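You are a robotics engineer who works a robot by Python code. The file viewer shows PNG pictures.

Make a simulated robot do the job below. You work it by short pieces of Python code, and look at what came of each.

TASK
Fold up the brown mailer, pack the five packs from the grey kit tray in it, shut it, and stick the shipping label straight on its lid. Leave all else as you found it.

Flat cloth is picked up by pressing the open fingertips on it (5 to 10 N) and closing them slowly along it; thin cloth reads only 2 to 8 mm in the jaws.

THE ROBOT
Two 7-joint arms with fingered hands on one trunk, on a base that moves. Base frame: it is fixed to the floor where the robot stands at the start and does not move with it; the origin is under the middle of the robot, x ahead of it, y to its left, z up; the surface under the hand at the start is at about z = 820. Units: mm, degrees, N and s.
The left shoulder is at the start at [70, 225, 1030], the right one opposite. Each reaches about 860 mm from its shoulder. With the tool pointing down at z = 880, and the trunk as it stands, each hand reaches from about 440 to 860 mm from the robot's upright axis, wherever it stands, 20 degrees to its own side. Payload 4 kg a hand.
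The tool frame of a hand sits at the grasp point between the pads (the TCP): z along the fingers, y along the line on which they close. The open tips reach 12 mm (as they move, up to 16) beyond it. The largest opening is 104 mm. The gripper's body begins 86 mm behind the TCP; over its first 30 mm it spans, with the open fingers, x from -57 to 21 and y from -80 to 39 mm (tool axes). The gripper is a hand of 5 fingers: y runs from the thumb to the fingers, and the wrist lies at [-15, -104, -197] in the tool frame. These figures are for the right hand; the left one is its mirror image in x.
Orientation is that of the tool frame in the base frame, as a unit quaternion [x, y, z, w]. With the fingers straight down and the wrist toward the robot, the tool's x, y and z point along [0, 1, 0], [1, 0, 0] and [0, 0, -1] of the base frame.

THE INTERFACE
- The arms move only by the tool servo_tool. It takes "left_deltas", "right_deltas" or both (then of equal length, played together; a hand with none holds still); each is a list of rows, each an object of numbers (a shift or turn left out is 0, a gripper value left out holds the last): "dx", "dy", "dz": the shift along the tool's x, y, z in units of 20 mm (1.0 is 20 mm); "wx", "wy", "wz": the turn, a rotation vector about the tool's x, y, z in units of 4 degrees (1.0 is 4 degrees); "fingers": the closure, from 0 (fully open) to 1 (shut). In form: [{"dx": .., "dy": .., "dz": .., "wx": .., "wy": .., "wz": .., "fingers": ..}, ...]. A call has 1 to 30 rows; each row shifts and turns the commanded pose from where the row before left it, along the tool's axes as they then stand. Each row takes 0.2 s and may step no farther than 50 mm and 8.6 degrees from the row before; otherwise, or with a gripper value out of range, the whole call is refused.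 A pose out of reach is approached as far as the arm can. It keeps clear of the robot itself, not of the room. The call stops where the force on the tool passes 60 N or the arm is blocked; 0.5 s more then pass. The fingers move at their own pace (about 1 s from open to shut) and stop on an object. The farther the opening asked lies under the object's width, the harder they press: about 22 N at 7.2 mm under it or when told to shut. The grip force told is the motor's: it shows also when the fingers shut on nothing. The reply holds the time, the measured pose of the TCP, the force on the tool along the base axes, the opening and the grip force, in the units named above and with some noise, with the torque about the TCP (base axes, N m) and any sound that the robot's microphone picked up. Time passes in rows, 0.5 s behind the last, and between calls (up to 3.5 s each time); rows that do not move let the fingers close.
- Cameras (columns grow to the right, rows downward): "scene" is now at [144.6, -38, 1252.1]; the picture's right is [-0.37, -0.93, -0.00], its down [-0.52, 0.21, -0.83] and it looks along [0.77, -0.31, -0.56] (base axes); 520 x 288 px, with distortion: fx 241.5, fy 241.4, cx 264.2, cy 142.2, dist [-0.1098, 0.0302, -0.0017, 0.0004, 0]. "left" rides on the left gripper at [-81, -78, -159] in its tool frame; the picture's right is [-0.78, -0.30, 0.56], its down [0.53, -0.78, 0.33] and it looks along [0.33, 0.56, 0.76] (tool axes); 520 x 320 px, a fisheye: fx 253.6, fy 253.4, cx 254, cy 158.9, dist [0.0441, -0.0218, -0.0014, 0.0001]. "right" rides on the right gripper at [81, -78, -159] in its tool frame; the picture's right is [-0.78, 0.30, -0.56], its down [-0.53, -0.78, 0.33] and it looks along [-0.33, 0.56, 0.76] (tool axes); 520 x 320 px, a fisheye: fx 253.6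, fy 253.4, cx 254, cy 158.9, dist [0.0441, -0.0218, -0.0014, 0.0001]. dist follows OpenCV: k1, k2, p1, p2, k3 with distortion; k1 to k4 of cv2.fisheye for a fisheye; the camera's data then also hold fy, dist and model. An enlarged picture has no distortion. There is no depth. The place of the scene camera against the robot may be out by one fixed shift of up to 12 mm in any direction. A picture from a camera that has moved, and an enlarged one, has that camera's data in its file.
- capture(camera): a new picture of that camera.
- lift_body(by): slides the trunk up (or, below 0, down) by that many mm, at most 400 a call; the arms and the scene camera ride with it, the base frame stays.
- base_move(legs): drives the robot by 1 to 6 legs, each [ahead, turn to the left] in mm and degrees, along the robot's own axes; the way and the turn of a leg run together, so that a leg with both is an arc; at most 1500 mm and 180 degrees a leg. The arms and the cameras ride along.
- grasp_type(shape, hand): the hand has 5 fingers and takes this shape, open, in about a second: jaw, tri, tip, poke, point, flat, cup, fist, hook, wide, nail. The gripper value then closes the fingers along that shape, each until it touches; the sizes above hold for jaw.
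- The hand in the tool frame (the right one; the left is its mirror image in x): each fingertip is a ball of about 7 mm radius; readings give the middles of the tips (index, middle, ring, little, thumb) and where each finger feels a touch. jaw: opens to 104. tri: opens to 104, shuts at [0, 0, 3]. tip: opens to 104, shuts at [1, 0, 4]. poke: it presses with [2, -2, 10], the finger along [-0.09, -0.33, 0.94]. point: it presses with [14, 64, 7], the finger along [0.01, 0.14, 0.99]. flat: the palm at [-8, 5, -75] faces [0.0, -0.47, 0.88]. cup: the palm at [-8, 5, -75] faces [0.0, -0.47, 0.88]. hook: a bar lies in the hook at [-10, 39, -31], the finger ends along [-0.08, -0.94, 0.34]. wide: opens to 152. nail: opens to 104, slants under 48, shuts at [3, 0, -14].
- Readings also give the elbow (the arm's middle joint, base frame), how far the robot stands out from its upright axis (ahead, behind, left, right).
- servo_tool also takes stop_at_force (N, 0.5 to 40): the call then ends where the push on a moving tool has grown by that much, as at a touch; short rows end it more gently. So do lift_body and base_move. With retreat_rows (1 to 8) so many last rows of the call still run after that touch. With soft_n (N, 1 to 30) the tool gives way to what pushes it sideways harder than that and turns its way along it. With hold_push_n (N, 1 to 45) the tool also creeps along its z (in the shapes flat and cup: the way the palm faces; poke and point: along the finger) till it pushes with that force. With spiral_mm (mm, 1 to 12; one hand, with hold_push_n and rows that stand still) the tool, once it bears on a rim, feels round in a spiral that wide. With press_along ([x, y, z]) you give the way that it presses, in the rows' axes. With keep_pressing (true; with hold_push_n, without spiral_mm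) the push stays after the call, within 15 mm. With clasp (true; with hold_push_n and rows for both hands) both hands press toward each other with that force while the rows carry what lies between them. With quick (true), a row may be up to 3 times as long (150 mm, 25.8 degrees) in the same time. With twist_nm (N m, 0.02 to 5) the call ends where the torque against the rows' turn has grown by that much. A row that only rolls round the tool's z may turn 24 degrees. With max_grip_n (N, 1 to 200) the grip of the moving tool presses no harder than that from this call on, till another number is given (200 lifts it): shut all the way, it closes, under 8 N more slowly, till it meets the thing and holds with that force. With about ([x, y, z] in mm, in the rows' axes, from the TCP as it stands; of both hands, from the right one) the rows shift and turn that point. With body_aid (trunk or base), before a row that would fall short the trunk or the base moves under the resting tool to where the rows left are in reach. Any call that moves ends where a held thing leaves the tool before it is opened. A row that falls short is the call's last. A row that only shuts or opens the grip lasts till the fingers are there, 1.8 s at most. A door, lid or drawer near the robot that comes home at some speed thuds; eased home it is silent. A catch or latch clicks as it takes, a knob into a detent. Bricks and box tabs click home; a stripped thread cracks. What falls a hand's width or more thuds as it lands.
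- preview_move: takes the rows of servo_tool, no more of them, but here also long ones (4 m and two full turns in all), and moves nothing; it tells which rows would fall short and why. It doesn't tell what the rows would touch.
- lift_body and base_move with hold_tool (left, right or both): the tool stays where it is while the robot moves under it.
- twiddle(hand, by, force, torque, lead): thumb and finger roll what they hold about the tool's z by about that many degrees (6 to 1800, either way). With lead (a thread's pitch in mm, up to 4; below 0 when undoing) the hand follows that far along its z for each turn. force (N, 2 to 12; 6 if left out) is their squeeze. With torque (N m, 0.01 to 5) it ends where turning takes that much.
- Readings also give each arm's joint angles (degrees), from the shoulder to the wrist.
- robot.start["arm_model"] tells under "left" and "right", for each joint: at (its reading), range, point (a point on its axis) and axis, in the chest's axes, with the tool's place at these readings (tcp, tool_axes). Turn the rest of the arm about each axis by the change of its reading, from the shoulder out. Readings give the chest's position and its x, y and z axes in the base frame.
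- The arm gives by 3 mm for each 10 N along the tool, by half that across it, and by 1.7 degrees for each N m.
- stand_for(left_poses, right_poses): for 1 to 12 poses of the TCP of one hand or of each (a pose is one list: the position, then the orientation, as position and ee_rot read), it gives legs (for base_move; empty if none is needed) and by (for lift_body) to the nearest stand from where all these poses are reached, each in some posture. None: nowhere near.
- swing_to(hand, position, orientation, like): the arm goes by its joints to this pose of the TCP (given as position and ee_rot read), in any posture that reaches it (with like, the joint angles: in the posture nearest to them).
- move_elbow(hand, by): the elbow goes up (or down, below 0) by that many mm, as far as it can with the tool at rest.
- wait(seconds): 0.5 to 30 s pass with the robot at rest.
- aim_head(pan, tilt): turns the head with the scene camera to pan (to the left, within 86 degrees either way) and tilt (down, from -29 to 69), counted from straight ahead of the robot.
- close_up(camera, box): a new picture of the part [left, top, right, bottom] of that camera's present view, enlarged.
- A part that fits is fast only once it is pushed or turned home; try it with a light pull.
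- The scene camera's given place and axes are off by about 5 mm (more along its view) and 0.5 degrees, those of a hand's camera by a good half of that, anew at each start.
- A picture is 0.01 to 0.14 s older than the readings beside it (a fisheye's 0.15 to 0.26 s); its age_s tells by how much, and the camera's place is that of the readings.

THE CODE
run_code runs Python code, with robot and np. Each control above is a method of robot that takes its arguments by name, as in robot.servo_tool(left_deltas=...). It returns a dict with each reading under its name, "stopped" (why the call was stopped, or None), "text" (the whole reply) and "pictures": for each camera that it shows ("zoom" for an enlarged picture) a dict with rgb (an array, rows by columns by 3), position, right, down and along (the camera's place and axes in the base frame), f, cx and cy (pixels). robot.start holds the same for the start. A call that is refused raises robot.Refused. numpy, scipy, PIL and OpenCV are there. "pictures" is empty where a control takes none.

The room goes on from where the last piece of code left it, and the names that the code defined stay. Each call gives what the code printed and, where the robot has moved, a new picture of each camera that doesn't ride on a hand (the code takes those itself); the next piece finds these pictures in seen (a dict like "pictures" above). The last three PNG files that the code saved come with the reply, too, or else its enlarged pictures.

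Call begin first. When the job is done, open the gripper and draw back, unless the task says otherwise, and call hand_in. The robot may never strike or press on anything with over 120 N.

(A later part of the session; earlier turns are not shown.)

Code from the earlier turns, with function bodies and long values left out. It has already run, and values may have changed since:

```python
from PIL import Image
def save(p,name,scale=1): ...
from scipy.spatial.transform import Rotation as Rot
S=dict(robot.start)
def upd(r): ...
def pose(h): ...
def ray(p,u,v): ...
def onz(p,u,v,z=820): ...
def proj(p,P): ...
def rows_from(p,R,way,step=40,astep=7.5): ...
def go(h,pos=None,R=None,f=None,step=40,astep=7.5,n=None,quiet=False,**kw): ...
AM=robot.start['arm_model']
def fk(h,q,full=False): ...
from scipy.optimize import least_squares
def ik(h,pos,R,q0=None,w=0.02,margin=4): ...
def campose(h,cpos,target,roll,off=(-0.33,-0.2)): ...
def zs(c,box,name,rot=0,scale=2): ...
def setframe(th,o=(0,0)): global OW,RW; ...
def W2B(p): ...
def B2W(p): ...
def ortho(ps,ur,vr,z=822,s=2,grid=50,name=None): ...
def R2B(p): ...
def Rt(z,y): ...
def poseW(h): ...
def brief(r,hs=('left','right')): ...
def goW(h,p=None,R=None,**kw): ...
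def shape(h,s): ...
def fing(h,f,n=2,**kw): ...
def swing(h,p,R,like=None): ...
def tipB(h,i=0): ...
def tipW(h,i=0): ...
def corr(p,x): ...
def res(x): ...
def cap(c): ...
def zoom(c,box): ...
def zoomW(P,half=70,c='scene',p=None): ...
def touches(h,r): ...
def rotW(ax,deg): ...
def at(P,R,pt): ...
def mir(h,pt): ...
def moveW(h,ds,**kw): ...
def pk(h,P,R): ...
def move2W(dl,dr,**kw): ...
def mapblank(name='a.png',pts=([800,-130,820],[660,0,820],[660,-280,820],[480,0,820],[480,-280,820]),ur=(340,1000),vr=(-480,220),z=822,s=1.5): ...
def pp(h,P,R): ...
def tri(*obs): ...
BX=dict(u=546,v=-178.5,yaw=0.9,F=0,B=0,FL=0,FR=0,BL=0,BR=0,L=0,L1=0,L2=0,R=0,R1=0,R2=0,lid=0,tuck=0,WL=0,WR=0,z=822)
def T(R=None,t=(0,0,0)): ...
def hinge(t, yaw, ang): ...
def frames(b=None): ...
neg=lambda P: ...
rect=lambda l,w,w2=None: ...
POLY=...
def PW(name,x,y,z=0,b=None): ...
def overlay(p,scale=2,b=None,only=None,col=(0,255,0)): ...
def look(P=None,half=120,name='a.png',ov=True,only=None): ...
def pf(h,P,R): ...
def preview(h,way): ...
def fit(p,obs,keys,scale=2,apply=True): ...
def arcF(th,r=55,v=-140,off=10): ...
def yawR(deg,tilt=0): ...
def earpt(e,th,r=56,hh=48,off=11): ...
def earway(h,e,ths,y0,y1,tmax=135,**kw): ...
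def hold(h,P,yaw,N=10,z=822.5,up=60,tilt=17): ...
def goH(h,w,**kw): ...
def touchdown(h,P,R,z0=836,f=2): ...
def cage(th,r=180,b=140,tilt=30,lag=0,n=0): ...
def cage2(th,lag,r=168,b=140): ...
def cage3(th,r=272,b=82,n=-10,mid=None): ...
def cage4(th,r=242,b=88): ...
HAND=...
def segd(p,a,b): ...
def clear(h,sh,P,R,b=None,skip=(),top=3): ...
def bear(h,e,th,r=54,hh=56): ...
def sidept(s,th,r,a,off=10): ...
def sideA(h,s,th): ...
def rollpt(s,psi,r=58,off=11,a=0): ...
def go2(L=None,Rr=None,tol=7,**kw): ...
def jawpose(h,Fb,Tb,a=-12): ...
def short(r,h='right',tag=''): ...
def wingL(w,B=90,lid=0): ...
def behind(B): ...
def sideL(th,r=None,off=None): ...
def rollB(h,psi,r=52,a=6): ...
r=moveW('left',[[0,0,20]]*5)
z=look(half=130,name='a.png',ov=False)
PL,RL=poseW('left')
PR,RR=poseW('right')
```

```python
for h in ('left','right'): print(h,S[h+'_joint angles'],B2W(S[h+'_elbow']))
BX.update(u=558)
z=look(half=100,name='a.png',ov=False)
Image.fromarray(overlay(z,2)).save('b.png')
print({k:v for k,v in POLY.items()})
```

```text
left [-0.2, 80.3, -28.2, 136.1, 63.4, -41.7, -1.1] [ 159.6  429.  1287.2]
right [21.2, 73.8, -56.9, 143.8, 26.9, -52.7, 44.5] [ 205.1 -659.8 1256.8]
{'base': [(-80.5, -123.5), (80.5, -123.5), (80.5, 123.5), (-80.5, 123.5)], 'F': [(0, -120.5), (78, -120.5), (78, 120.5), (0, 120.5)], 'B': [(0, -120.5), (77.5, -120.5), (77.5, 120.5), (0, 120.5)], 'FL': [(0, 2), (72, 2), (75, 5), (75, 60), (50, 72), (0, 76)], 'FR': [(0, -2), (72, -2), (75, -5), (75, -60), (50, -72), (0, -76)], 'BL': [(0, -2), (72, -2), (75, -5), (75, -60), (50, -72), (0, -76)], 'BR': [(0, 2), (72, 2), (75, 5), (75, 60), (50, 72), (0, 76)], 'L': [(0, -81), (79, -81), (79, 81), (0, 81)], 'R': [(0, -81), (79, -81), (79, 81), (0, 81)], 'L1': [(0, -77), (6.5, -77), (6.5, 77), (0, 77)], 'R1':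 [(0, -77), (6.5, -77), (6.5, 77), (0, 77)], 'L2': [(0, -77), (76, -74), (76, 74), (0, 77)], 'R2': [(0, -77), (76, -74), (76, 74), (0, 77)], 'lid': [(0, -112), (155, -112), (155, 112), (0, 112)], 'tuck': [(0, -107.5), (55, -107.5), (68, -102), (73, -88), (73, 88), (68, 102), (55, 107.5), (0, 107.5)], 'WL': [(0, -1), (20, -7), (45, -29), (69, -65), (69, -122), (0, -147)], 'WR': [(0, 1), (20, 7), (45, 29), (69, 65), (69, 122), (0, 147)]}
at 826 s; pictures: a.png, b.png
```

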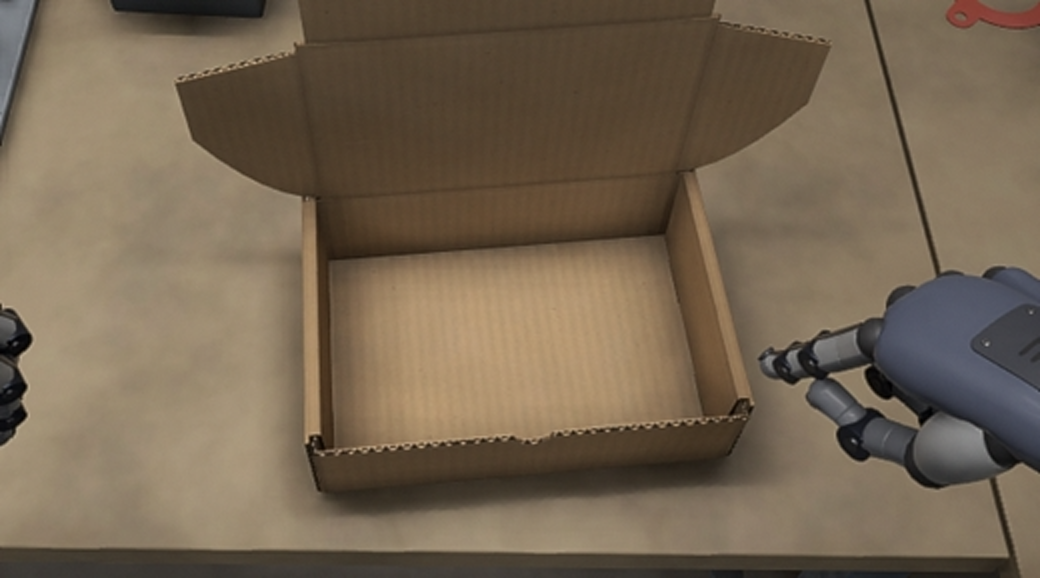

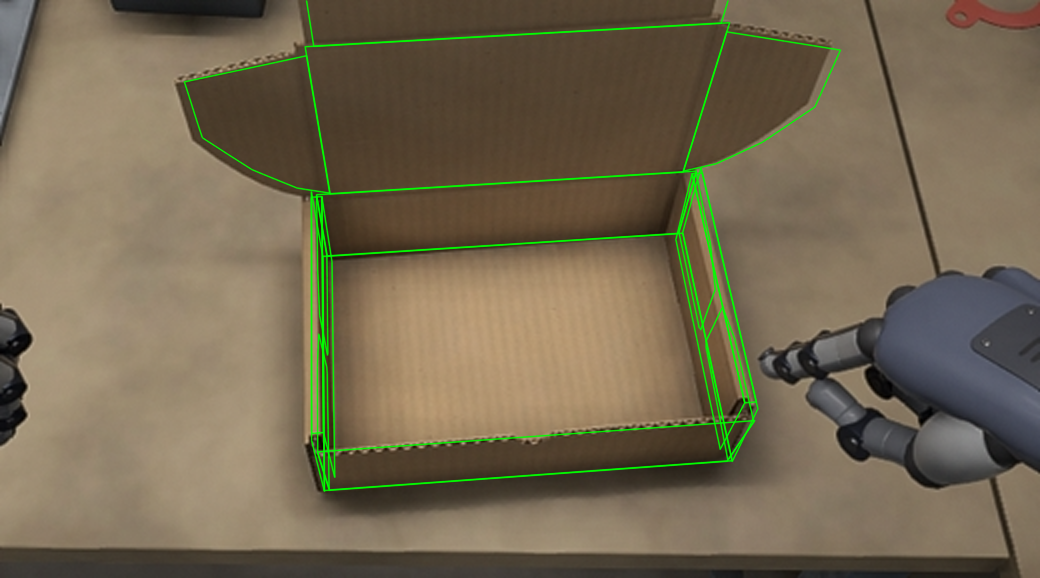

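```python
fit(z,[('base',-80.5,123.5,319,491),('base',-80.5,-123.5,730,457),('F',78,120.5,749,417),('F',78,-120.5,314,453),('WL',69,-122,177,82),('WR',69,122,830,42),('L',79,-81,303,197),('R',79,81,694,171)],['u','v','yaw','F','lid'])
PL,RL=poseW('left')
goH('left',[([440,60,1080],RL)],quiet=True,step=40,tol=30)
r=upd(robot.aim_head(pan=35,tilt=42))
p=cap('scene')
z=zoomW([780,300,825],90); save(z,'a.png',2)
ortho([z],(500,1050),(30,450),z=835,s=2,name='b.png')
```

```text
{'u': 556.9, 'v': -149.6, 'yaw': 5.7, 'F': 86.1, 'lid': 1.2} res [ 1.4  3.2 -2.   2.3  0.7 -0.4 -0.8  0.2 -0.7 -0.9  0.4  0.8  1.3 -1.9 -0.2 -4.3]
at 829 s; pictures: scene, a.png, b.png
```

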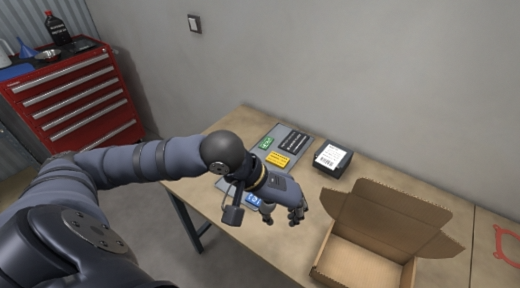

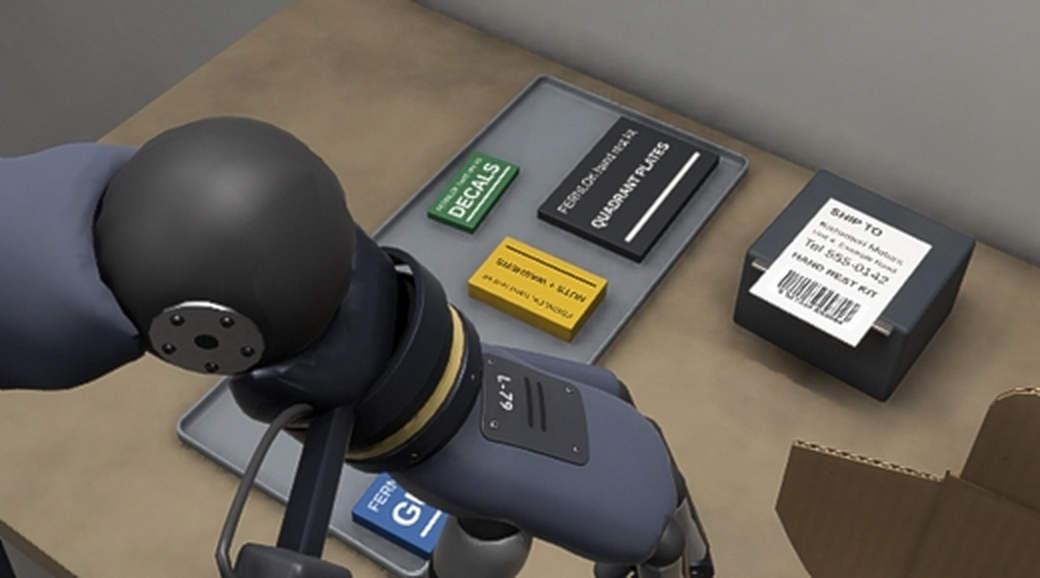

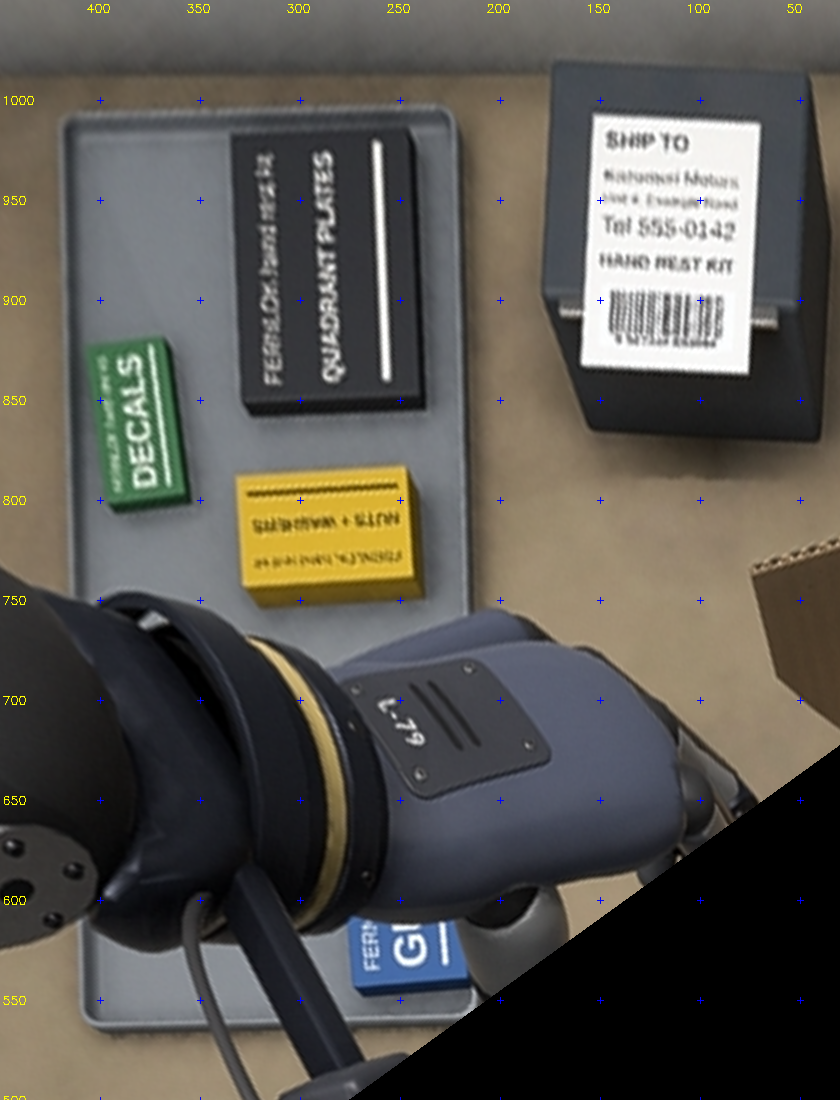

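```python
print(r['text'])
r=upd(robot.aim_head(pan=20,tilt=69))
p=cap('scene'); save(p,'a.png',2)
print(HAND)
```

```text
t: 828.6
left_position: [437.3, -77.7, 1079.3]
left_ee_rot: [0.984, 0.177, -0.003, -0.004]
left_wrist_force: [0.3, 0.7, 0.0]
left_ft_torque: [-0.02, 0.0, 0.01]
left_opening: 27.9
left_finger_force: 0.1
left_shape: jaw
left_fingertips: [[-6.0, 23.2, 4.6], [11.6, 21.5, 3.7], [27.6, 24.0, 1.0], [42.3, 25.4, -12.2], [-0.1, -23.4, 2.9]]
left_joint angles: [19.0, 64.3, -29.2, 139.7, 64.6, -66.8, 6.1]
left_elbow: [317.0, 314.8, 1213.9]
right_position: [303.5, -423.2, 1013.1]
right_ee_rot: [0.606, 0.795, 0.014, 0.007]
right_wrist_force: [0.8, -0.1, 0.4]
right_ft_torque: [-0.02, 0.0, -0.03]
right_opening: 0.0
right_finger_force: 0.0
right_shape: point
right_fingertips: [[12.5, 59.1, 2.3], [-9.0, -6.5, -58.3], [-24.9, -9.9, -62.5], [-36.3, -10.1, -67.6], [17.8, 30.8, -26.5]]
right_joint angles: [21.2, 74.0, -56.9, 143.8, 26.9, -52.5, 44.5]
right_elbow: [-9.8, -691.2, 1258.3]
trunk travel left (down, up): [-848.0, 92.0]
robot x, y, heading: [34.6, -142.4, -17.3]
stands out: [434.0, 270.0, 595.0, 606.0]
chest position: [36.8, -143.5, 1352.6]
chest axes: [[0.9546, -0.2979, -0.0001], [0.2979, 0.9546, 0.0], [0.0001, 0.0, 1.0]]
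head pan, tilt: [35.0, 42.1]
stops so far: 1
{'point': [((-10, 28, -82), 12, 'mcp2'), ((-28, 22, -85), 12, 'mcp3'), ((-45, 12, -90), 12, 'mcp4'), ((8, 28, -82), 12, 'mcp1'), ((-2, -3, -100), 24, 'palm'), ((-33, -5, -102), 24, 'palm2'), ((-2, -30, -120), 26, 'palm3'), ((-30, -30, -122), 26, 'palm4'), ((-15, -58, -142), 38, 'cuff'), ((-15, -104, -197), 48, 'wrist'), ((91, -95, -182), 34, 'cam'), ((3, -24, -78), 19, 'thenar'), ((-10, 24, -33), 10, 'pip2'), ((-27, 20, -37), 10, 'pip3'), ((-42, 12, -46), 10, 'pip4'), ((-10, 0, -32), 9, 'dip2'), ((-27, -2, -38), 9, 'dip3'), ((13, 55, -15), 9, 'dip1'), ((12, 46, -38), 10, 'pip1'), ((10, 37, -60), 9, 'prox1'), ((19, 33, -27), 9, 'th'), ((17, 13, -24), 10, 'thip'), ((12, -16, -42), 14, 'thmcp')], 'poke': [((-10, 28, -82), 12, 'mcp2'), ((-28, 22, -85), 12, 'mcp3'), ((-45, 12, -90), 12, 'mcp4'), ((8, 28, -82), 12, 'mcp1'), ((-2, -3, -100), 24, 'palm'), ((-33, -5, -102), 24, 'palm2'), ((-2, -30, -120), 26, 'palm3'), ((-30, -30, -122), 26, 'palm4'), ((-15, -58, -142), 38, 'cuff'), ((-15, -104, -197), 48, 'wrist'), ((91, -95, -182), 34, 'cam'), ((3, -24, -78), 19, 'thenar'), ((-10, 24, -33), 10, 'pip2'), ((-27, 20, -37), 10, 'pip3'), ((-42, 12, -46), 10, 'pip4'), ((-10, 0, -32), 9, 'dip2'), ((-27, -2, -38), 9, 'dip3'), ((4, 8, -13), 9, 'dip1'), ((6, 17, -36), 10, 'pip1'), ((10, 0, -39), 9, 'th'), ((10, -20, -24), 10, 'thip'), ((6, -42, -46), 14, 'thmcp')], 'flat': [((-10, 28, -82), 12, 'mcp2'), ((-28, 22, -85), 12, 'mcp3'), ((-45, 12, -90), 12, 'mcp4'), ((8, 28, -82), 12, 'mcp1'), ((-2, -3, -100), 24, 'palm'), ((-33, -5, -102), 24, 'palm2'), ((-2, -30, -120), 26, 'palm3'), ((-30, -30, -122), 26, 'palm4'), ((-15, -58, -142), 38, 'cuff'), ((-15, -104, -197), 48, 'wrist'), ((91, -95, -182), 34, 'cam'), ((3, -24, -78), 19, 'thenar'), ((11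, 92, -19), 9, 'i'), ((-10, 103, -15), 9, 'm'), ((-32, 89, -16), 9, 'r'), ((-56, 67, -30), 9, 'l'), ((42, 56, -47), 10, 'th'), ((35, 30, -58), 11, 'thip'), ((25, 0, -75), 15, 'thmcp'), ((10, 62, -48), 10, 'ipip'), ((-10, 68, -48), 10, 'mpip'), ((-30, 58, -50), 10, 'rpip'), ((-50, 43, -58), 10, 'lpip')]}
at 830 s; pictures: scene, a.png
```

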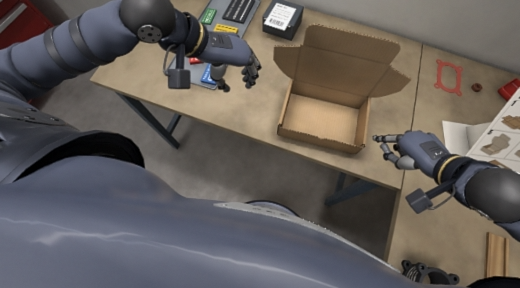

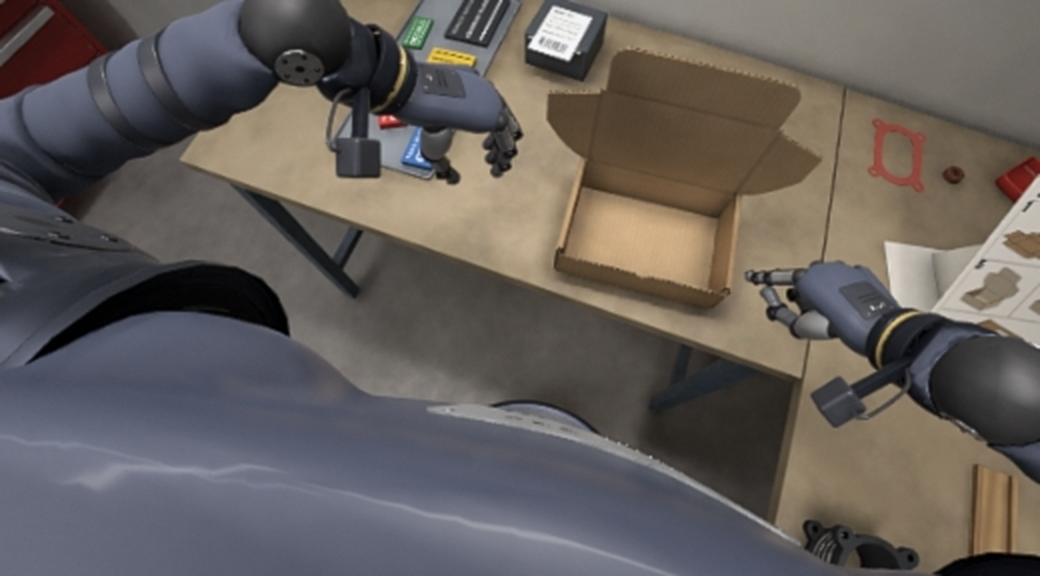

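```python
def virt(u,v,hd,zc=None):
    """temporarily set chest pose for ik"""
    S2=dict(S); c=W2B([u+2,v,zc or S['chest position'][2]]); A=(RW*Rot.from_euler('z',hd,degrees=True)).as_matrix().T
    S2['chest position']=c.tolist(); S2['chest axes']=A.tolist(); return S2
def ikW(h,P,R,q0=None,n=4,stand=None):
    global S
    old=dict(S)
    if stand is not None: S.update(virt(*stand))
    try:
        rg=np.array(AM[h]['range']); best=None; rs=np.random.RandomState(0)
        for i in range(n):
            q=np.array(old[h+'_joint angles'] if q0 is None else q0,float)+(0 if i==0 else rs.randn(7)*25)
            q,e1,e2=ik(h,W2B(P),RW*R,q); m=np.minimum(q-rg[:,0],rg[:,1]-q).min()
            sc=(e1+3*e2>1.5, -m if e1+3*e2<=1.5 else e1+3*e2)
            if best is None or sc<best[0]: best=(sc,q,e1,e2,m)
    finally:
        S.clear(); S.update(old)
    return np.round(best[1]),round(best[2],1),round(best[3],1),round(best[4])
print(AM['left']['range'])
def lean(R,deg): return R*Rot.from_euler('y',deg,degrees=True)
print(lean(yawR(-90),15).apply([0,0,1]))
for st in [(200,50,0,1250),(200,50,-15,1250),(240,50,-15,1250),(240,50,-15,1150),(240,50,-25,1250)]:
    print(st)
    for nm,P,R in [('black',[915,285,832],yawR(-90)),('blackL',[915,285,832],lean(yawR(-90),15)),('green',[838,380,832],yawR(-82)),('yel',[785,285,832],yawR(0)),('red',[670,340,832],yawR(-62)),('blue',[620,245,832],yawR(-90)),('box',[560,-150,832],yawR(5)),('boxup',[540,-150,950],yawR(5))]:
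        print('  ',nm,ikW('left',P,R,stand=st))
```

```text
[[-66.0, 170.0], [-23.0, 147.0], [-147.0, 147.0], [2.0, 144.0], [-164.0, 164.0], [-115.0, 115.0], [-172.0, 172.0]]
[ 0.3  0.  -1. ]
(200, 50, 0, 1250)
   black (array([  68.,   11.,  -44.,    7.,   83.,  -71., -107.]), np.float64(24.4), np.float64(10.0), 5)
   blackL (array([  66.,   11.,  -12.,    7.,   57.,  -69., -118.]), np.float64(6.3), np.float64(2.5), 5)
   green (array([  64.,   20.,  -12.,    9.,   57.,  -83., -108.]), np.float64(0.8), np.float64(0.4), 7)
   yel (array([ 27.,  35., -38.,  94.,  23., -65.,  36.]), np.float64(0.0), np.float64(0.0), 50)
   red (array([ 15.,  55., -28.,  97.,  82., -59., -49.]), np.float64(0.0), np.float64(0.0), 47)
   blue (array([ 21.,  48., -38., 103.,  82., -70., -61.]), np.float64(0.0), np.float64(0.0), 41)
   box (array([  44.,  -16.,  -94.,   82.,    8., -101.,   99.]), np.float64(0.0), np.float64(0.0), 7)
   boxup (array([  66.,  -19.,  -95.,   96.,   34., -111.,  112.]), np.float64(1.9), np.float64(0.9), 4)
(200, 50, -15, 1250)
   black (array([  64.,   27.,  -10.,    7.,   58.,  -81., -109.]), np.float64(5.8), np.float64(2.5), 5)
   blackL (array([  46.,   40.,  -32.,   43.,   88.,  -70., -101.]), np.float64(0.1), np.float64(0.0), 41)
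   green (array([ 38.,  51., -29.,  46.,  95., -80., -92.]), np.float64(0.0), np.float64(0.0), 35)
   yel (array([  2.,  19.,  10., 106.,  13., -74.,  10.]), np.float64(0.0), np.float64(0.0), 38)
   red (array([-18.,  40.,  21., 105.,  73., -75., -55.]), np.float64(0.0), np.float64(0.0), 39)
   blue (array([-13.,  48.,   1., 112.,  79., -74., -63.]), np.float64(0.0), np.float64(0.0), 32)
   box (array([  12.,  -13.,  -58.,   93.,  -33., -101.,   70.]), np.float64(0.0), np.float64(0.0), 10)
   boxup (array([  77.,   -8., -100.,  105.,   48., -111.,  130.]), np.float64(0.0), np.float64(0.0), 4)
(240, 50, -15, 1250)
   black (array([ 50.,  39., -36.,  37.,  90., -81., -94.]), np.float64(0.1), np.float64(0.0), 34)
   blackL (array([ 36.,  47., -32.,  60.,  91., -66., -93.]), np.float64(0.0), np.float64(0.0), 49)
   green (array([ 26.,  57., -25.,  61.,  99., -76., -87.]), np.float64(0.0), np.float64(0.0), 39)
   yel (array([ -4.,  15.,  14., 113.,  12., -75.,   8.]), np.float64(0.0), np.float64(0.0), 31)
   red (array([-25.,  35.,  27., 111.,  72., -77., -57.]), np.float64(0.0), np.float64(0.0), 33)
   blue (array([-23.,  47.,   6., 119.,  77., -73., -63.]), np.float64(0.0), np.float64(0.0), 25)
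   box (array([   8.,  -13.,  -63.,   96.,  -36., -103.,   73.]), np.float64(0.0), np.float64(0.0), 10)
   boxup (array([  81.,  -13., -103.,  107.,   55., -111.,  139.]), np.float64(0.0), np.float64(0.0), 4)
(240, 50, -15, 1150)
   black (array([ 53.,  46., -35.,  52.,  91., -88., -81.]), np.float64(0.0), np.float64(0.0), 27)
   blackL (array([ 41.,  53., -30.,  71.,  92., -73., -82.]), np.float64(0.0), np.float64(0.0), 42)
   green (array([ 28.,  64., -21.,  72., 101., -82., -76.]), np.float64(0.0), np.float64(0.0), 33)
   yel (array([  3.,  24.,  12., 123.,  18., -92.,  15.]), np.float64(0.0), np.float64(0.0), 21)
   red (array([-34.,  51.,  35., 121.,  85., -74., -43.]), np.float64(0.0), np.float64(0.0), 23)
   blue (array([-18.,  46.,  18., 129.,  83., -88., -52.]), np.float64(0.0), np.float64(0.0), 15)
   box (array([  76.,  -10., -103.,  105.,   48., -111.,  134.]), np.float64(0.0), np.float64(0.0), 4)
   boxup (array([  97.,  -13.,  -94.,  110.,   72., -111.,  140.]), np.float64(0.0), np.float64(0.0), 4)
(240, 50, -25, 1250)
   black (array([ 34.,  54., -27.,  50.,  97., -78., -91.]), np.float64(0.0), np.float64(0.0), 37)
   blackL (array([ 16.,  59., -18.,  68.,  99., -61., -93.]), np.float64(0.0), np.float64(0.0), 54)
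   green (array([ -3.,  66.,  -4.,  67., 109., -71., -89.]), np.float64(0.0), np.float64(0.0), 44)
   yel (array([-11.,   9.,  31., 118.,  14., -76.,   0.]), np.float64(0.0), np.float64(0.0), 26)
   red (array([-15., 107., -56., 113.,  57.,  19.,   8.]), np.float64(0.0), np.float64(0.0), 31)
   blue (array([-37.,  32.,  28., 122.,  75., -81., -69.]), np.float64(0.0), np.float64(0.0), 22)
   box (array([   7.,   -8.,  -57.,  102.,  -37., -107.,   75.]), np.float64(0.0), np.float64(0.0), 8)
   boxup (array([  84.,   -5., -106.,  114.,   60., -111.,  149.]), np.float64(0.0), np.float64(0.0), 4)
at 830 s; pictures: none, as the robot has not moved
```

```python
np.set_printoptions(legacy='1.25',suppress=True,precision=1,linewidth=160)
print(lean(yawR(90),-15).apply([0,0,1]))
for st in [(200,150,0,1250),(200,150,15,1250),(240,150,15,1250),(200,120,25,1250),(240,100,25,1250)]:
    print(st)
    for nm,P,R in [('black',[915,285,832],yawR(90)),('blackL',[915,285,832],lean(yawR(90),-15)),('green',[838,380,832],yawR(98)),('yel',[785,285,832],yawR(0)),('red',[670,340,832],yawR(118)),('blue',[620,245,832],yawR(90)),('box',[560,-150,832],yawR(5)),('boxup',[540,-150,950],yawR(5))]:
        print('  ',nm,ikW('right',P,R,stand=st))
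```

```text
[ 0.3 -0.  -1. ]
(200, 150, 0, 1250)
   black (array([ 66., -19., -38.,   7.,  68., -47., -83.]), 46.3, 15.5, 4)
   blackL (array([ 66., -19., -62.,   7.,  89., -39., -89.]), 28.8, 8.5, 4)
   green (array([ 67., -19., -90.,  21., 112., -42., -75.]), 43.0, 14.2, 4)
   yel (array([ 58.,  -9., -83.,  58.,  21., -71.,  76.]), 0.0, 0.0, 14)
   red (array([ 54., -14., -65.,  45.,  77., -72., -73.]), 0.1, 0.0, 9)
   blue (array([ 50.,  16., -79.,  91.,  66., -54., -23.]), 0.0, 0.0, 39)
   box (array([ -1.,  77., -45., 130.,   9., -48.,  72.]), 0.0, 0.0, 14)
   boxup (array([ 20.,  97., -50., 140.,  41., -41.,  62.]), 18.7, 6.7, 4)
(200, 150, 15, 1250)
   black (array([ 67.,  -5., -13.,   7.,  49., -58., -83.]), 17.3, 6.5, 5)
   blackL (array([ 62.,   0., -47.,  21.,  74., -50., -80.]), 0.2, 0.1, 19)
   green (array([ 66., -15., -15.,   7.,  47., -58., -81.]), 11.9, 4.5, 5)
   yel (array([ 55.,  12., -78.,  77.,  19., -79.,  83.]), 0.0, 0.0, 35)
   red (array([ 51.,  10., -65.,  68.,  79., -68., -60.]), 0.0, 0.0, 33)
   blue (array([ 26.,  25., -48., 105.,  52., -68., -25.]), 0.0, 0.0, 39)
   box (array([ 13.,  96., -81., 135., -20., -46., 115.]), 0.0, 0.0, 9)
   boxup (array([  67.,  124., -108.,  140.,   48.,  -23.,   45.]), 26.8, 10.6, 4)
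(240, 150, 15, 1250)
   black (array([ 66.,  -6., -14.,   8.,  49., -63., -82.]), 2.1, 0.8, 6)
   blackL (array([ 57.,  11., -60.,  47.,  74., -49., -60.]), 0.0, 0.0, 34)
   green (array([ 62.,  -9., -50.,  21.,  75., -61., -70.]), 0.1, 0.1, 14)
   yel (array([ 53.,  13., -80.,  85.,  17., -85.,  87.]), 0.0, 0.0, 30)
   red (array([ 49.,  13., -69.,  78.,  77., -65., -52.]), 0.0, 0.0, 36)
   blue (array([ 22.,  26., -51., 111.,  47., -68., -20.]), 0.0, 0.0, 33)
   box (array([  9.,  97., -85., 138., -30., -51., 121.]), 0.0, 0.0, 6)
   boxup (array([  69.,  133., -117.,  140.,   64.,  -13.,   20.]), 33.3, 13.8, 4)
(200, 120, 25, 1250)
   black (array([ 66.,   3., -11.,   7.,  50., -61., -82.]), 5.6, 2.2, 5)
   blackL (array([ 57.,  18., -54.,  43.,  76., -48., -63.]), 0.1, 0.0, 41)
   green (array([ 66.,  -7., -14.,   8.,  48., -61., -79.]), 1.8, 0.7, 6)
   yel (array([ 53.,  21., -75.,  83.,  19., -83.,  88.]), 0.0, 0.0, 32)
   red (array([ 49.,  19., -63.,  75.,  79., -64., -53.]), 0.0, 0.0, 42)
   blue (array([ 22.,  32., -45., 109.,  49., -65., -18.]), 0.0, 0.0, 35)
   box (array([  8.,  99., -89., 138., -31., -56., 130.]), 0.0, 0.0, 6)
   boxup (array([  76.,  142., -121.,  140.,   65.,  -18.,   20.]), 34.0, 14.0, 4)
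(240, 100, 25, 1250)
   black (array([ 59.,  10., -47.,  31.,  78., -60., -64.]), 0.1, 0.0, 29)
   blackL (array([ 55.,  21., -61.,  55.,  71., -45., -49.]), 0.0, 0.0, 44)
   green (array([ 59.,   1., -53.,  33.,  76., -59., -60.]), 0.1, 0.0, 24)
   yel (array([ 52.,  17., -78.,  86.,  17., -88.,  92.]), 0.0, 0.0, 27)
   red (array([ 49.,  18., -68.,  80.,  76., -61., -46.]), 0.0, 0.0, 41)
   blue (array([ 20.,  29., -48., 113.,  42., -67., -12.]), 0.0, 0.0, 31)
   box (array([-14.,  94., -75., 140., -38., -66., 133.]), 5.4, 1.3, 4)
   boxup (array([ -3., 119., -99., 140.,  96.,  55.,  -5.]), 44.0, 18.7, 4)
at 830 s; pictures: none, as the robot has not moved
```

```python
for st in [(230,-30,-10,1300),(230,-60,-10,1300),(250,-60,-5,1300),(230,-30,-20,1300),(230,-30,-20,1350)]:
    print(st)
    for nm,P,R in [('black',[915,285,832],yawR(-90)),('blackL',[915,285,832],lean(yawR(-90),12)),('green',[838,380,832],yawR(-82)),('red',[670,340,832],yawR(-62)),('box',[560,-150,832],yawR(5)),('boxup',[540,-150,930],yawR(5)),('boxup-90',[540,-150,930],yawR(-85))]:
        print('  ',nm,ikW('left',P,R,stand=st,n=3))
```

```text
(230, -30, -10, 1300)
   black (array([  60.,   29.,  -37.,    7.,   86.,  -76., -117.]), 15.9, 6.6, 5)
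   blackL (array([  58.,   29.,  -21.,    8.,   77.,  -74., -126.]), 2.5, 1.0, 6)
   green (array([  53.,   39.,  -21.,    9.,   77.,  -84., -119.]), 1.3, 0.5, 7)
   red (array([-21.,  52.,  10.,  91.,  89., -61., -70.]), 0.0, 0.0, 45)
   box (array([ 10.,   1., -68., 101., -28., -98.,  78.]), 0.0, 0.0, 17)
   boxup (array([  68.,   -3., -110.,  115.,   37., -111.,  134.]), 0.0, 0.0, 4)
   boxup-90 (array([ 30.,  21., -65., 121.,  37., -74.,   2.]), 0.0, 0.0, 23)
(230, -60, -10, 1300)
   black (array([  60.,   31.,  -38.,    7.,   87.,  -76., -119.]), 19.7, 8.2, 5)
   blackL (array([  58.,   32.,  -33.,    7.,   89.,  -73., -128.]), 6.6, 2.7, 5)
   green (array([  54.,   41.,  -33.,    7.,   89.,  -82., -121.]), 6.8, 2.9, 5)
   red (array([-20.,  51.,  14.,  86.,  90., -65., -75.]), 0.0, 0.0, 46)
   box (array([  7.,   5., -66., 106., -28., -97.,  76.]), 0.0, 0.0, 18)
   boxup (array([   4.,   -2.,  -64.,  120.,  -36., -111.,   62.]), 0.0, 0.0, 4)
   boxup-90 (array([ 27.,  26., -63., 125.,  39., -74.,  -0.]), 0.0, 0.0, 19)
(250, -60, -5, 1300)
   black (array([  61.,   26.,  -39.,    7.,   85.,  -76., -118.]), 18.1, 7.5, 5)
   blackL (array([  59.,   26.,  -23.,    8.,   75.,  -74., -127.]), 4.9, 2.0, 6)
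   green (array([  56.,   36.,  -22.,    8.,   76.,  -83., -121.]), 4.8, 2.0, 6)
   red (array([-14.,  64.,  -7.,  88., 103., -52., -76.]), 0.0, 0.0, 52)
   box (array([  6.,   3., -70., 105., -30., -96.,  75.]), 0.0, 0.0, 19)
   boxup (array([  69.,   -5., -113.,  119.,   37., -111.,  137.]), 0.0, 0.0, 4)
   boxup-90 (array([ 28.,  21., -67., 124.,  37., -75.,  -1.]), 0.0, 0.0, 20)
(230, -30, -20, 1300)
   black (array([  55.,   40.,  -33.,    7.,   89.,  -80., -119.]), 7.1, 3.0, 5)
   blackL (array([  37.,   47.,  -23.,   32.,   94.,  -74., -115.]), 0.1, 0.0, 30)
   green (array([  30.,   54.,  -19.,   30.,   98.,  -82., -111.]), 0.1, 0.0, 28)
   red (array([-21.,  95., -45.,  93.,  15.,  25.,  42.]), 0.0, 0.0, 45)
   box (array([   7.,    7.,  -64.,  107.,  -28., -101.,   82.]), 0.0, 0.0, 14)
   boxup (array([  -1.,   -4.,  -57.,  120.,  -43., -111.,   62.]), 0.0, 0.0, 4)
   boxup-90 (array([ 23.,  29., -58., 128.,  33., -74.,   6.]), 0.0, 0.0, 16)
(230, -30, -20, 1350)
   black (array([  50.,   38.,  -32.,    7.,   91.,  -73., -122.]), 16.0, 6.6, 5)
   blackL (array([  47.,   38.,  -15.,    8.,   82.,  -71., -131.]), 3.3, 1.3, 6)
   green (array([  40.,   47.,  -13.,    8.,   84.,  -80., -125.]), 4.2, 1.8, 6)
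   red (array([  3.,  86., -66.,  85.,   4.,  25.,  48.]), 0.0, 0.0, 59)
   box (array([  5.,   7., -63.,  99., -29., -93.,  86.]), 0.0, 0.0, 22)
   boxup (array([   8.,    5.,  -66.,  115.,  -30., -111.,   79.]), 0.0, 0.0, 4)
   boxup-90 (array([ 17.,  29., -58., 122.,  30., -67.,   1.]), 0.0, 0.0, 22)
at 830 s; pictures: none, as the robot has not moved
```

```python
for st in [(140,30,-12,1300),(140,0,-12,1300),(257,5,-12,1250)]:
    print(st)
    for nm,P,R in [('black',[915,285,832],yawR(-90)),('blackL',[915,285,832],lean(yawR(-90),12)),('green',[838,380,832],yawR(-82)),('yel',[785,285,832],yawR(0)),('red',[670,340,832],yawR(-62)),('blue',[620,245,832],yawR(-90)),('box',[560,-150,832],yawR(5)),('boxup',[540,-150,930],yawR(5))]:
        print('  ',nm,ikW('left',P,R,stand=st,n=3))
print(B2W([S['robot x, y, heading'][0],S['robot x, y, heading'][1],0]))
```

```text
(140, 30, -12, 1300)
   black (array([  62.,   24.,  -35.,    7.,   82.,  -64., -112.]), 41.3, 16.0, 5)
   blackL (array([  61.,   25.,  -37.,    7.,   89.,  -60., -121.]), 27.6, 10.2, 5)
   green (array([  58.,   34.,  -36.,    7.,   88.,  -72., -113.]), 18.3, 7.6, 5)
   yel (array([ 20.,  43., -28.,  83.,  26., -53.,  35.]), 0.0, 0.0, 61)
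   red (array([  4.,  59., -19.,  83.,  93., -52., -62.]), 0.0, 0.0, 61)
   blue (array([ 13.,  56., -32.,  91.,  92., -60., -74.]), 0.0, 0.0, 53)
   box (array([ 40.,  -1., -84.,  83.,   3., -94.,  97.]), 0.0, 0.0, 21)
   boxup (array([  29.,   -7.,  -65.,   97.,  -14., -109.,   76.]), 0.0, 0.0, 6)
(140, 0, -12, 1300)
   black (array([  62.,   26.,  -33.,    7.,   80.,  -64., -114.]), 44.0, 17.0, 5)
   blackL (array([  61.,   27.,  -37.,    7.,   91.,  -60., -123.]), 30.6, 11.3, 5)
   green (array([  58.,   36.,  -35.,    7.,   88.,  -72., -115.]), 22.9, 9.4, 5)
   yel (array([ 19.,  46., -27.,  81.,  30., -50.,  32.]), 0.0, 0.0, 63)
   red (array([  4.,  61., -19.,  79.,  99., -52., -68.]), 0.0, 0.0, 63)
   blue (array([ 10.,  58., -29.,  88.,  95., -62., -78.]), 0.0, 0.0, 53)
   box (array([ 21.,  -1., -63.,  89., -18., -93.,  77.]), 0.0, 0.0, 22)
   boxup (array([  27.,   -3.,  -64.,  103.,  -15., -110.,   74.]), 0.0, 0.0, 5)
(257, 5, -12, 1250)
   black (array([ 52.,  38., -37.,  34.,  89., -83., -99.]), 0.1, 0.0, 32)
   blackL (array([ 39.,  46., -32.,  54.,  92., -72., -97.]), 0.0, 0.0, 43)
   green (array([ 29.,  56., -25.,  56.,  99., -79., -92.]), 0.0, 0.0, 36)
   yel (array([ -8.,  53.,  -9., 113.,  25., -60.,  42.]), 0.0, 0.0, 31)
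   red (array([ 27.,  94., -74., 108., 137., -20., -83.]), 0.0, 0.0, 27)
   blue (array([-28.,  57.,   6., 117.,  86., -65., -68.]), 0.0, 0.0, 27)
   box (array([  13.,   -4.,  -72.,  104.,  -27., -109.,   79.]), 0.0, 0.0, 6)
   boxup (array([  79.,  -12., -108.,  114.,   53., -111.,  144.]), 0.0, 0.0, 4)
[  76.9 -124.7    0. ]
at 830 s; pictures: none, as the robot has not moved
```

```python
def baseW():
    x,y,hd=S['robot x, y, heading']; p=B2W([x,y,0]); return np.array([p[0],p[1],hd+18])
r=upd(robot.base_move(legs=[[0,68]])); brief(r); print(baseW())
if not r['stopped']:
    r=upd(robot.base_move(legs=[[134,0],[0,-80]])); brief(r); print(baseW())
r=upd(robot.aim_head(pan=20,tilt=48))
```

```text
t=833.6 stop=
  left W=[  36.9  278.4 1081.2] F=[ 0.3  0.5 -0.2] T=[-0.01, 0.01, -0.01] open=27.9 g=0.1
  right W=[ 373.   126.6 1012.6] F=[0.6 0.4 0.4] T=[0.01, -0.04, 0.0] open=0.0 g=0.1
[  81.2 -124.2   69.5]
t=838.3 stop=
  left W=[ 517.5  104.2 1080.5] F=[0.3 0.2 0. ] T=[0.0, 0.0, -0.01] open=27.9 g=0.0
  right W=[ 418.7 -253.  1012.9] F=[ 0.7 -0.4  0.4] T=[0.02, 0.02, 0.03] open=0.0 g=0.1
[124.8   1.9 -12.1]
at 840 s; pictures: scene
```

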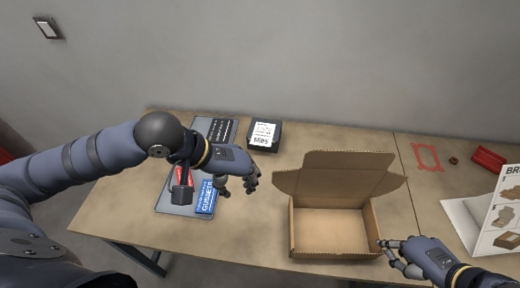

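```python
goH('left',[([520,300,1050],yawR(0,10)),([480,480,1000],yawR(20,10),0.0)],quiet=True,step=45)
print(S['left_joint angles'])
r=upd(robot.aim_head(pan=35,tilt=44))
zA=zoomW([660,310,825],62); save(zA,'a.png',2)
zB=zoomW([870,310,825],52); save(zB,'b.png',2)
ortho([zA,zB],(500,1050),(180,450),z=835,s=2,name='c.png');
```

```text
t=841.4 stop=
  left W=[ 520.6  144.6 1072.6] F=[ 0.5 -0.8  0. ] T=[0.0, 0.02, 0.01] open=27.9 g=0.1
  right W=[ 417.4 -252.3 1012.9] F=[-0.1 -0.1 -0.3] T=[0.01, -0.03, 0.0] open=0.0 g=0.0
  | left hand out of reach, approached as far as the arm can: row 3 (row 3: joint 4 at its end (1 is at the shoulder); short by 22.0 mm and 7.0 degrees)
Traceback (most recent call last):
  File "code125", line 1, in <module>
    goH('left',[([520,300,1050],yawR(0,10)),([480,480,1000],yawR(20,10),0.0)],quiet=True,step=45)
    ~~~^^^^^^^^^^^^^^^^^^^^^^^^^^^^^^^^^^^^^^^^^^^^^^^^^^^^^^^^^^^^^^^^^^^^^^^^^^^^^^^^^^^^^^^^^^
  File "code38", line 9, in goH
    def goH(h,w,**kw): return go2(w,None,**kw) if h=='left' else go2(None,w,**kw)
                              ~~~^^^^^^^^^^^^^
  File "code80", line 10, in go2
    brief(r); raise RuntimeError('%s move fell short by %.1f mm'%(h,e))
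              ^^^^^^^^^^^^^^^^^^^^^^^^^^^^^^^^^^^^^^^^^^^^^^^^^^^^^^^^^
RuntimeError: left move fell short by 345.5 mm
at 841 s; pictures: scene
```

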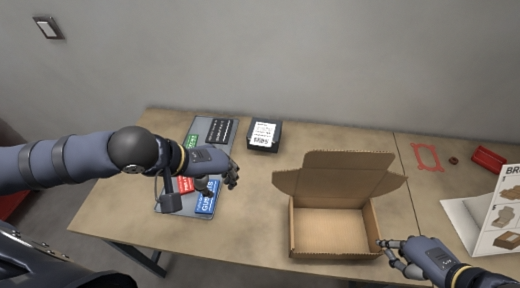

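```python
PL,RL=poseW('left')
goH('left',[([570,170,1000],RL),([590,330,980],yawR(0,5)),([540,500,960],yawR(10,10),0.0)],quiet=True,step=45,tol=12)
print(S['left_joint angles'])
r=upd(robot.aim_head(pan=35,tilt=44))
zA=zoomW([660,310,825],62); save(zA,'a.png',2)
zB=zoomW([870,310,825],52); save(zB,'b.png',2)
ortho([zA,zB],(500,1050),(180,450),z=835,s=2,name='c.png');
```

```text
[-55.7, 41.2, 41.2, 111.9, 44.4, -32.6, 17.1]
at 847 s; pictures: scene, a.png, b.png, c.png
```

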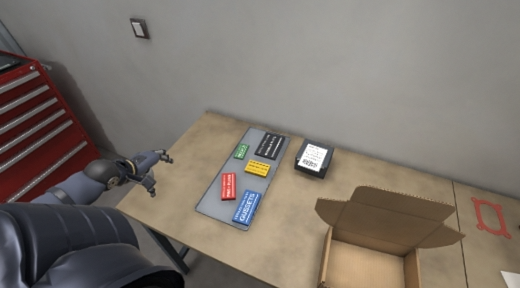

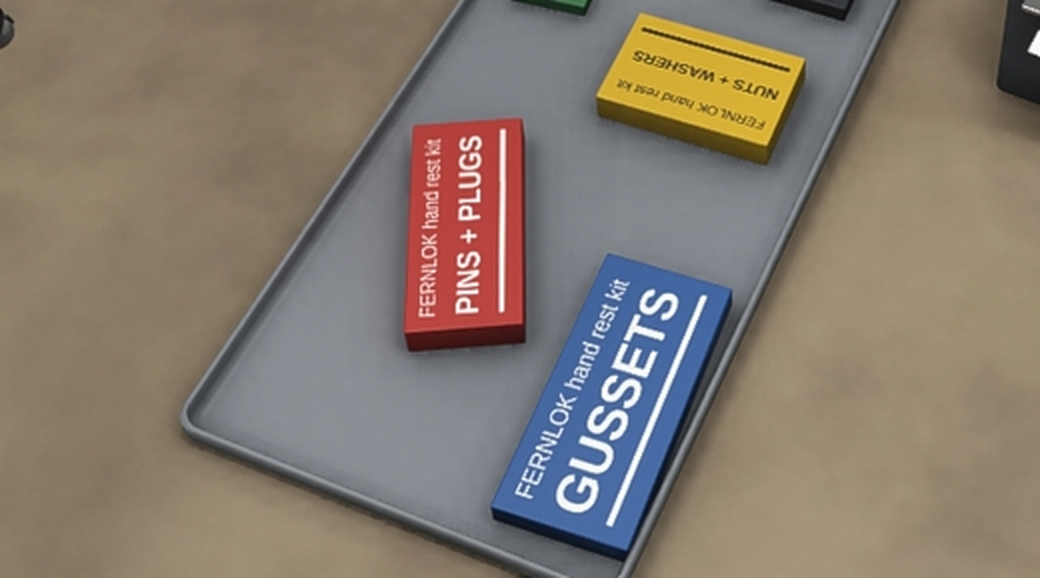

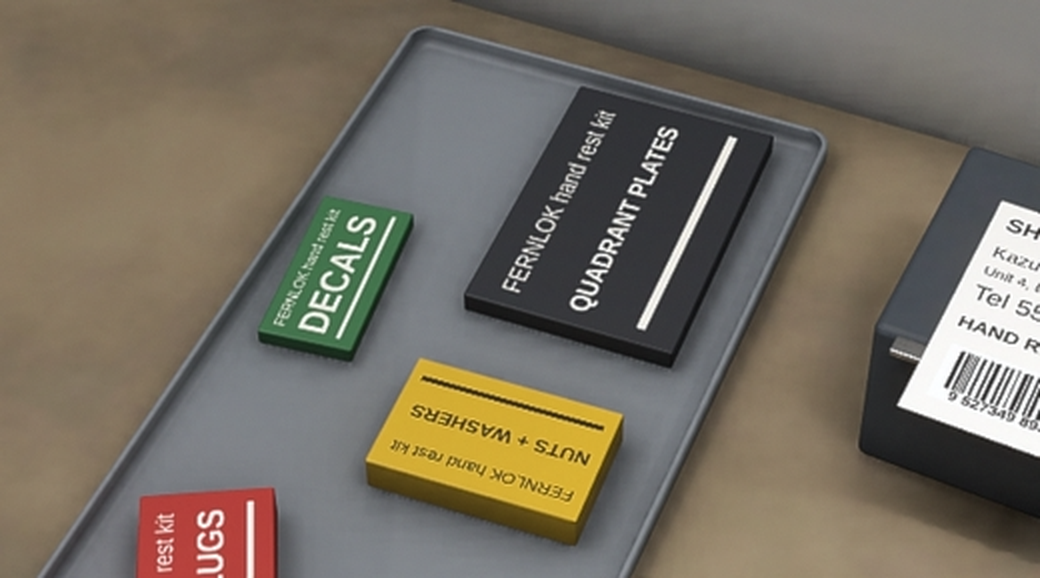

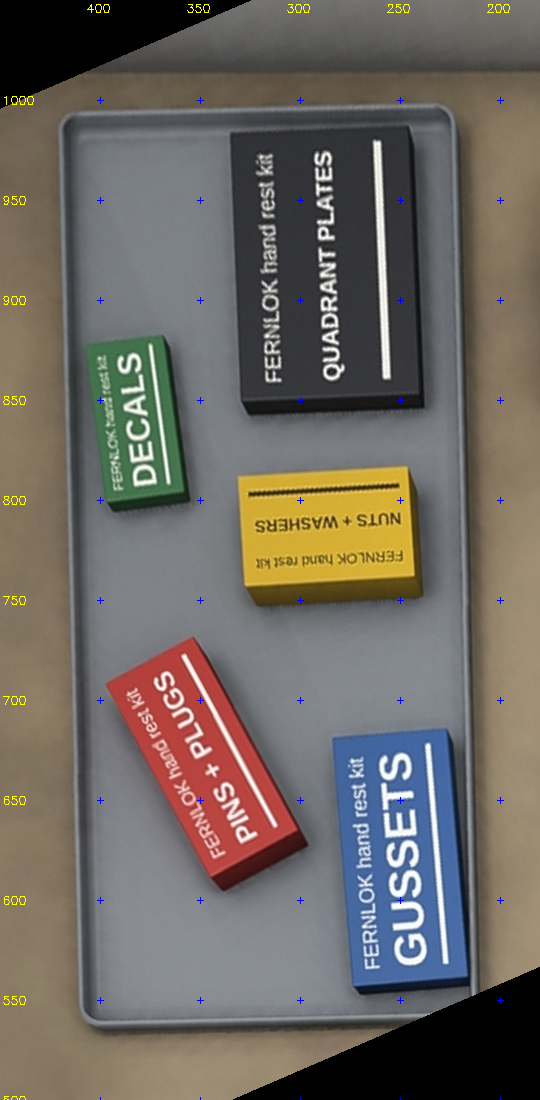

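```python
def corners(x,z0=822):
    u,v,yaw,L,Wd,H=x; R=Rot.from_euler('z',yaw,degrees=True)
    c=[(L/2,Wd/2,H),(L/2,-Wd/2,H),(-L/2,-Wd/2,H),(-L/2,Wd/2,H),(-L/2,Wd/2,0),(-L/2,-Wd/2,0)]
    return R.apply(c)+[u,v,z0]
def fitpack(p,px,x0,z0=822):
    def f(x):
        q=(proj(p,W2B(corners(x,z0)))+0.5)*2-0.5
        return np.concatenate([q[i]-np.array(a) for i,a in enumerate(px) if a is not None])
    s=least_squares(f,x0); return s.x,np.abs(s.fun).max()
PK={}
for nm,p,px,x0 in [('red',zA,[(413,125),(523,118),(524,323),(405,333),(408,351),(525,342)],[670,345,28,110,50,18]),
 ('blue',zA,[(610,254),(733,289),(627,553),(491,509),(493,520),(626,563)],[620,250,4,130,60,10]),
 ('yel',zB,[(421,358),(624,413),(577,522),(365,461),(368,484),(575,545)],[785,285,3,58,87,18]),
 ('black',zB,[(582,86),(773,135),(674,355),(464,295),(465,308),(672,368)],[915,287,2,140,90,10]),
 ('green',zB,[(328,195),(413,213),(351,351),(258,333),(259,343),(351,361)],[840,380,8,82,40,8])]:
    x,e=fitpack(p,px,x0); PK[nm]=x; print(nm,x,round(e,1))
z1=zoomW([570,240,825],22); save(z1,'a.png',2)
z2=zoomW([850,240,825],22); save(z2,'b.png',2)
z3=zoomW([550,400,825],22); save(z3,'c.png',2)
```

```text
red [671.1 348.5  28.4 110.1  50.   14.3] 1.2
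blue [623.3 250.8   4.7 126.4  57.2   8.6] 1.1
yel [786.4 286.3   3.6  55.4  84.8  14.1] 1.0
black [923.2 289.1   2.5 135.7  89.9   7.9] 1.1
green [846.7 385.7   7.7  81.4  39.    5.9] 1.3
at 850 s; pictures: a.png, b.png, c.png
```

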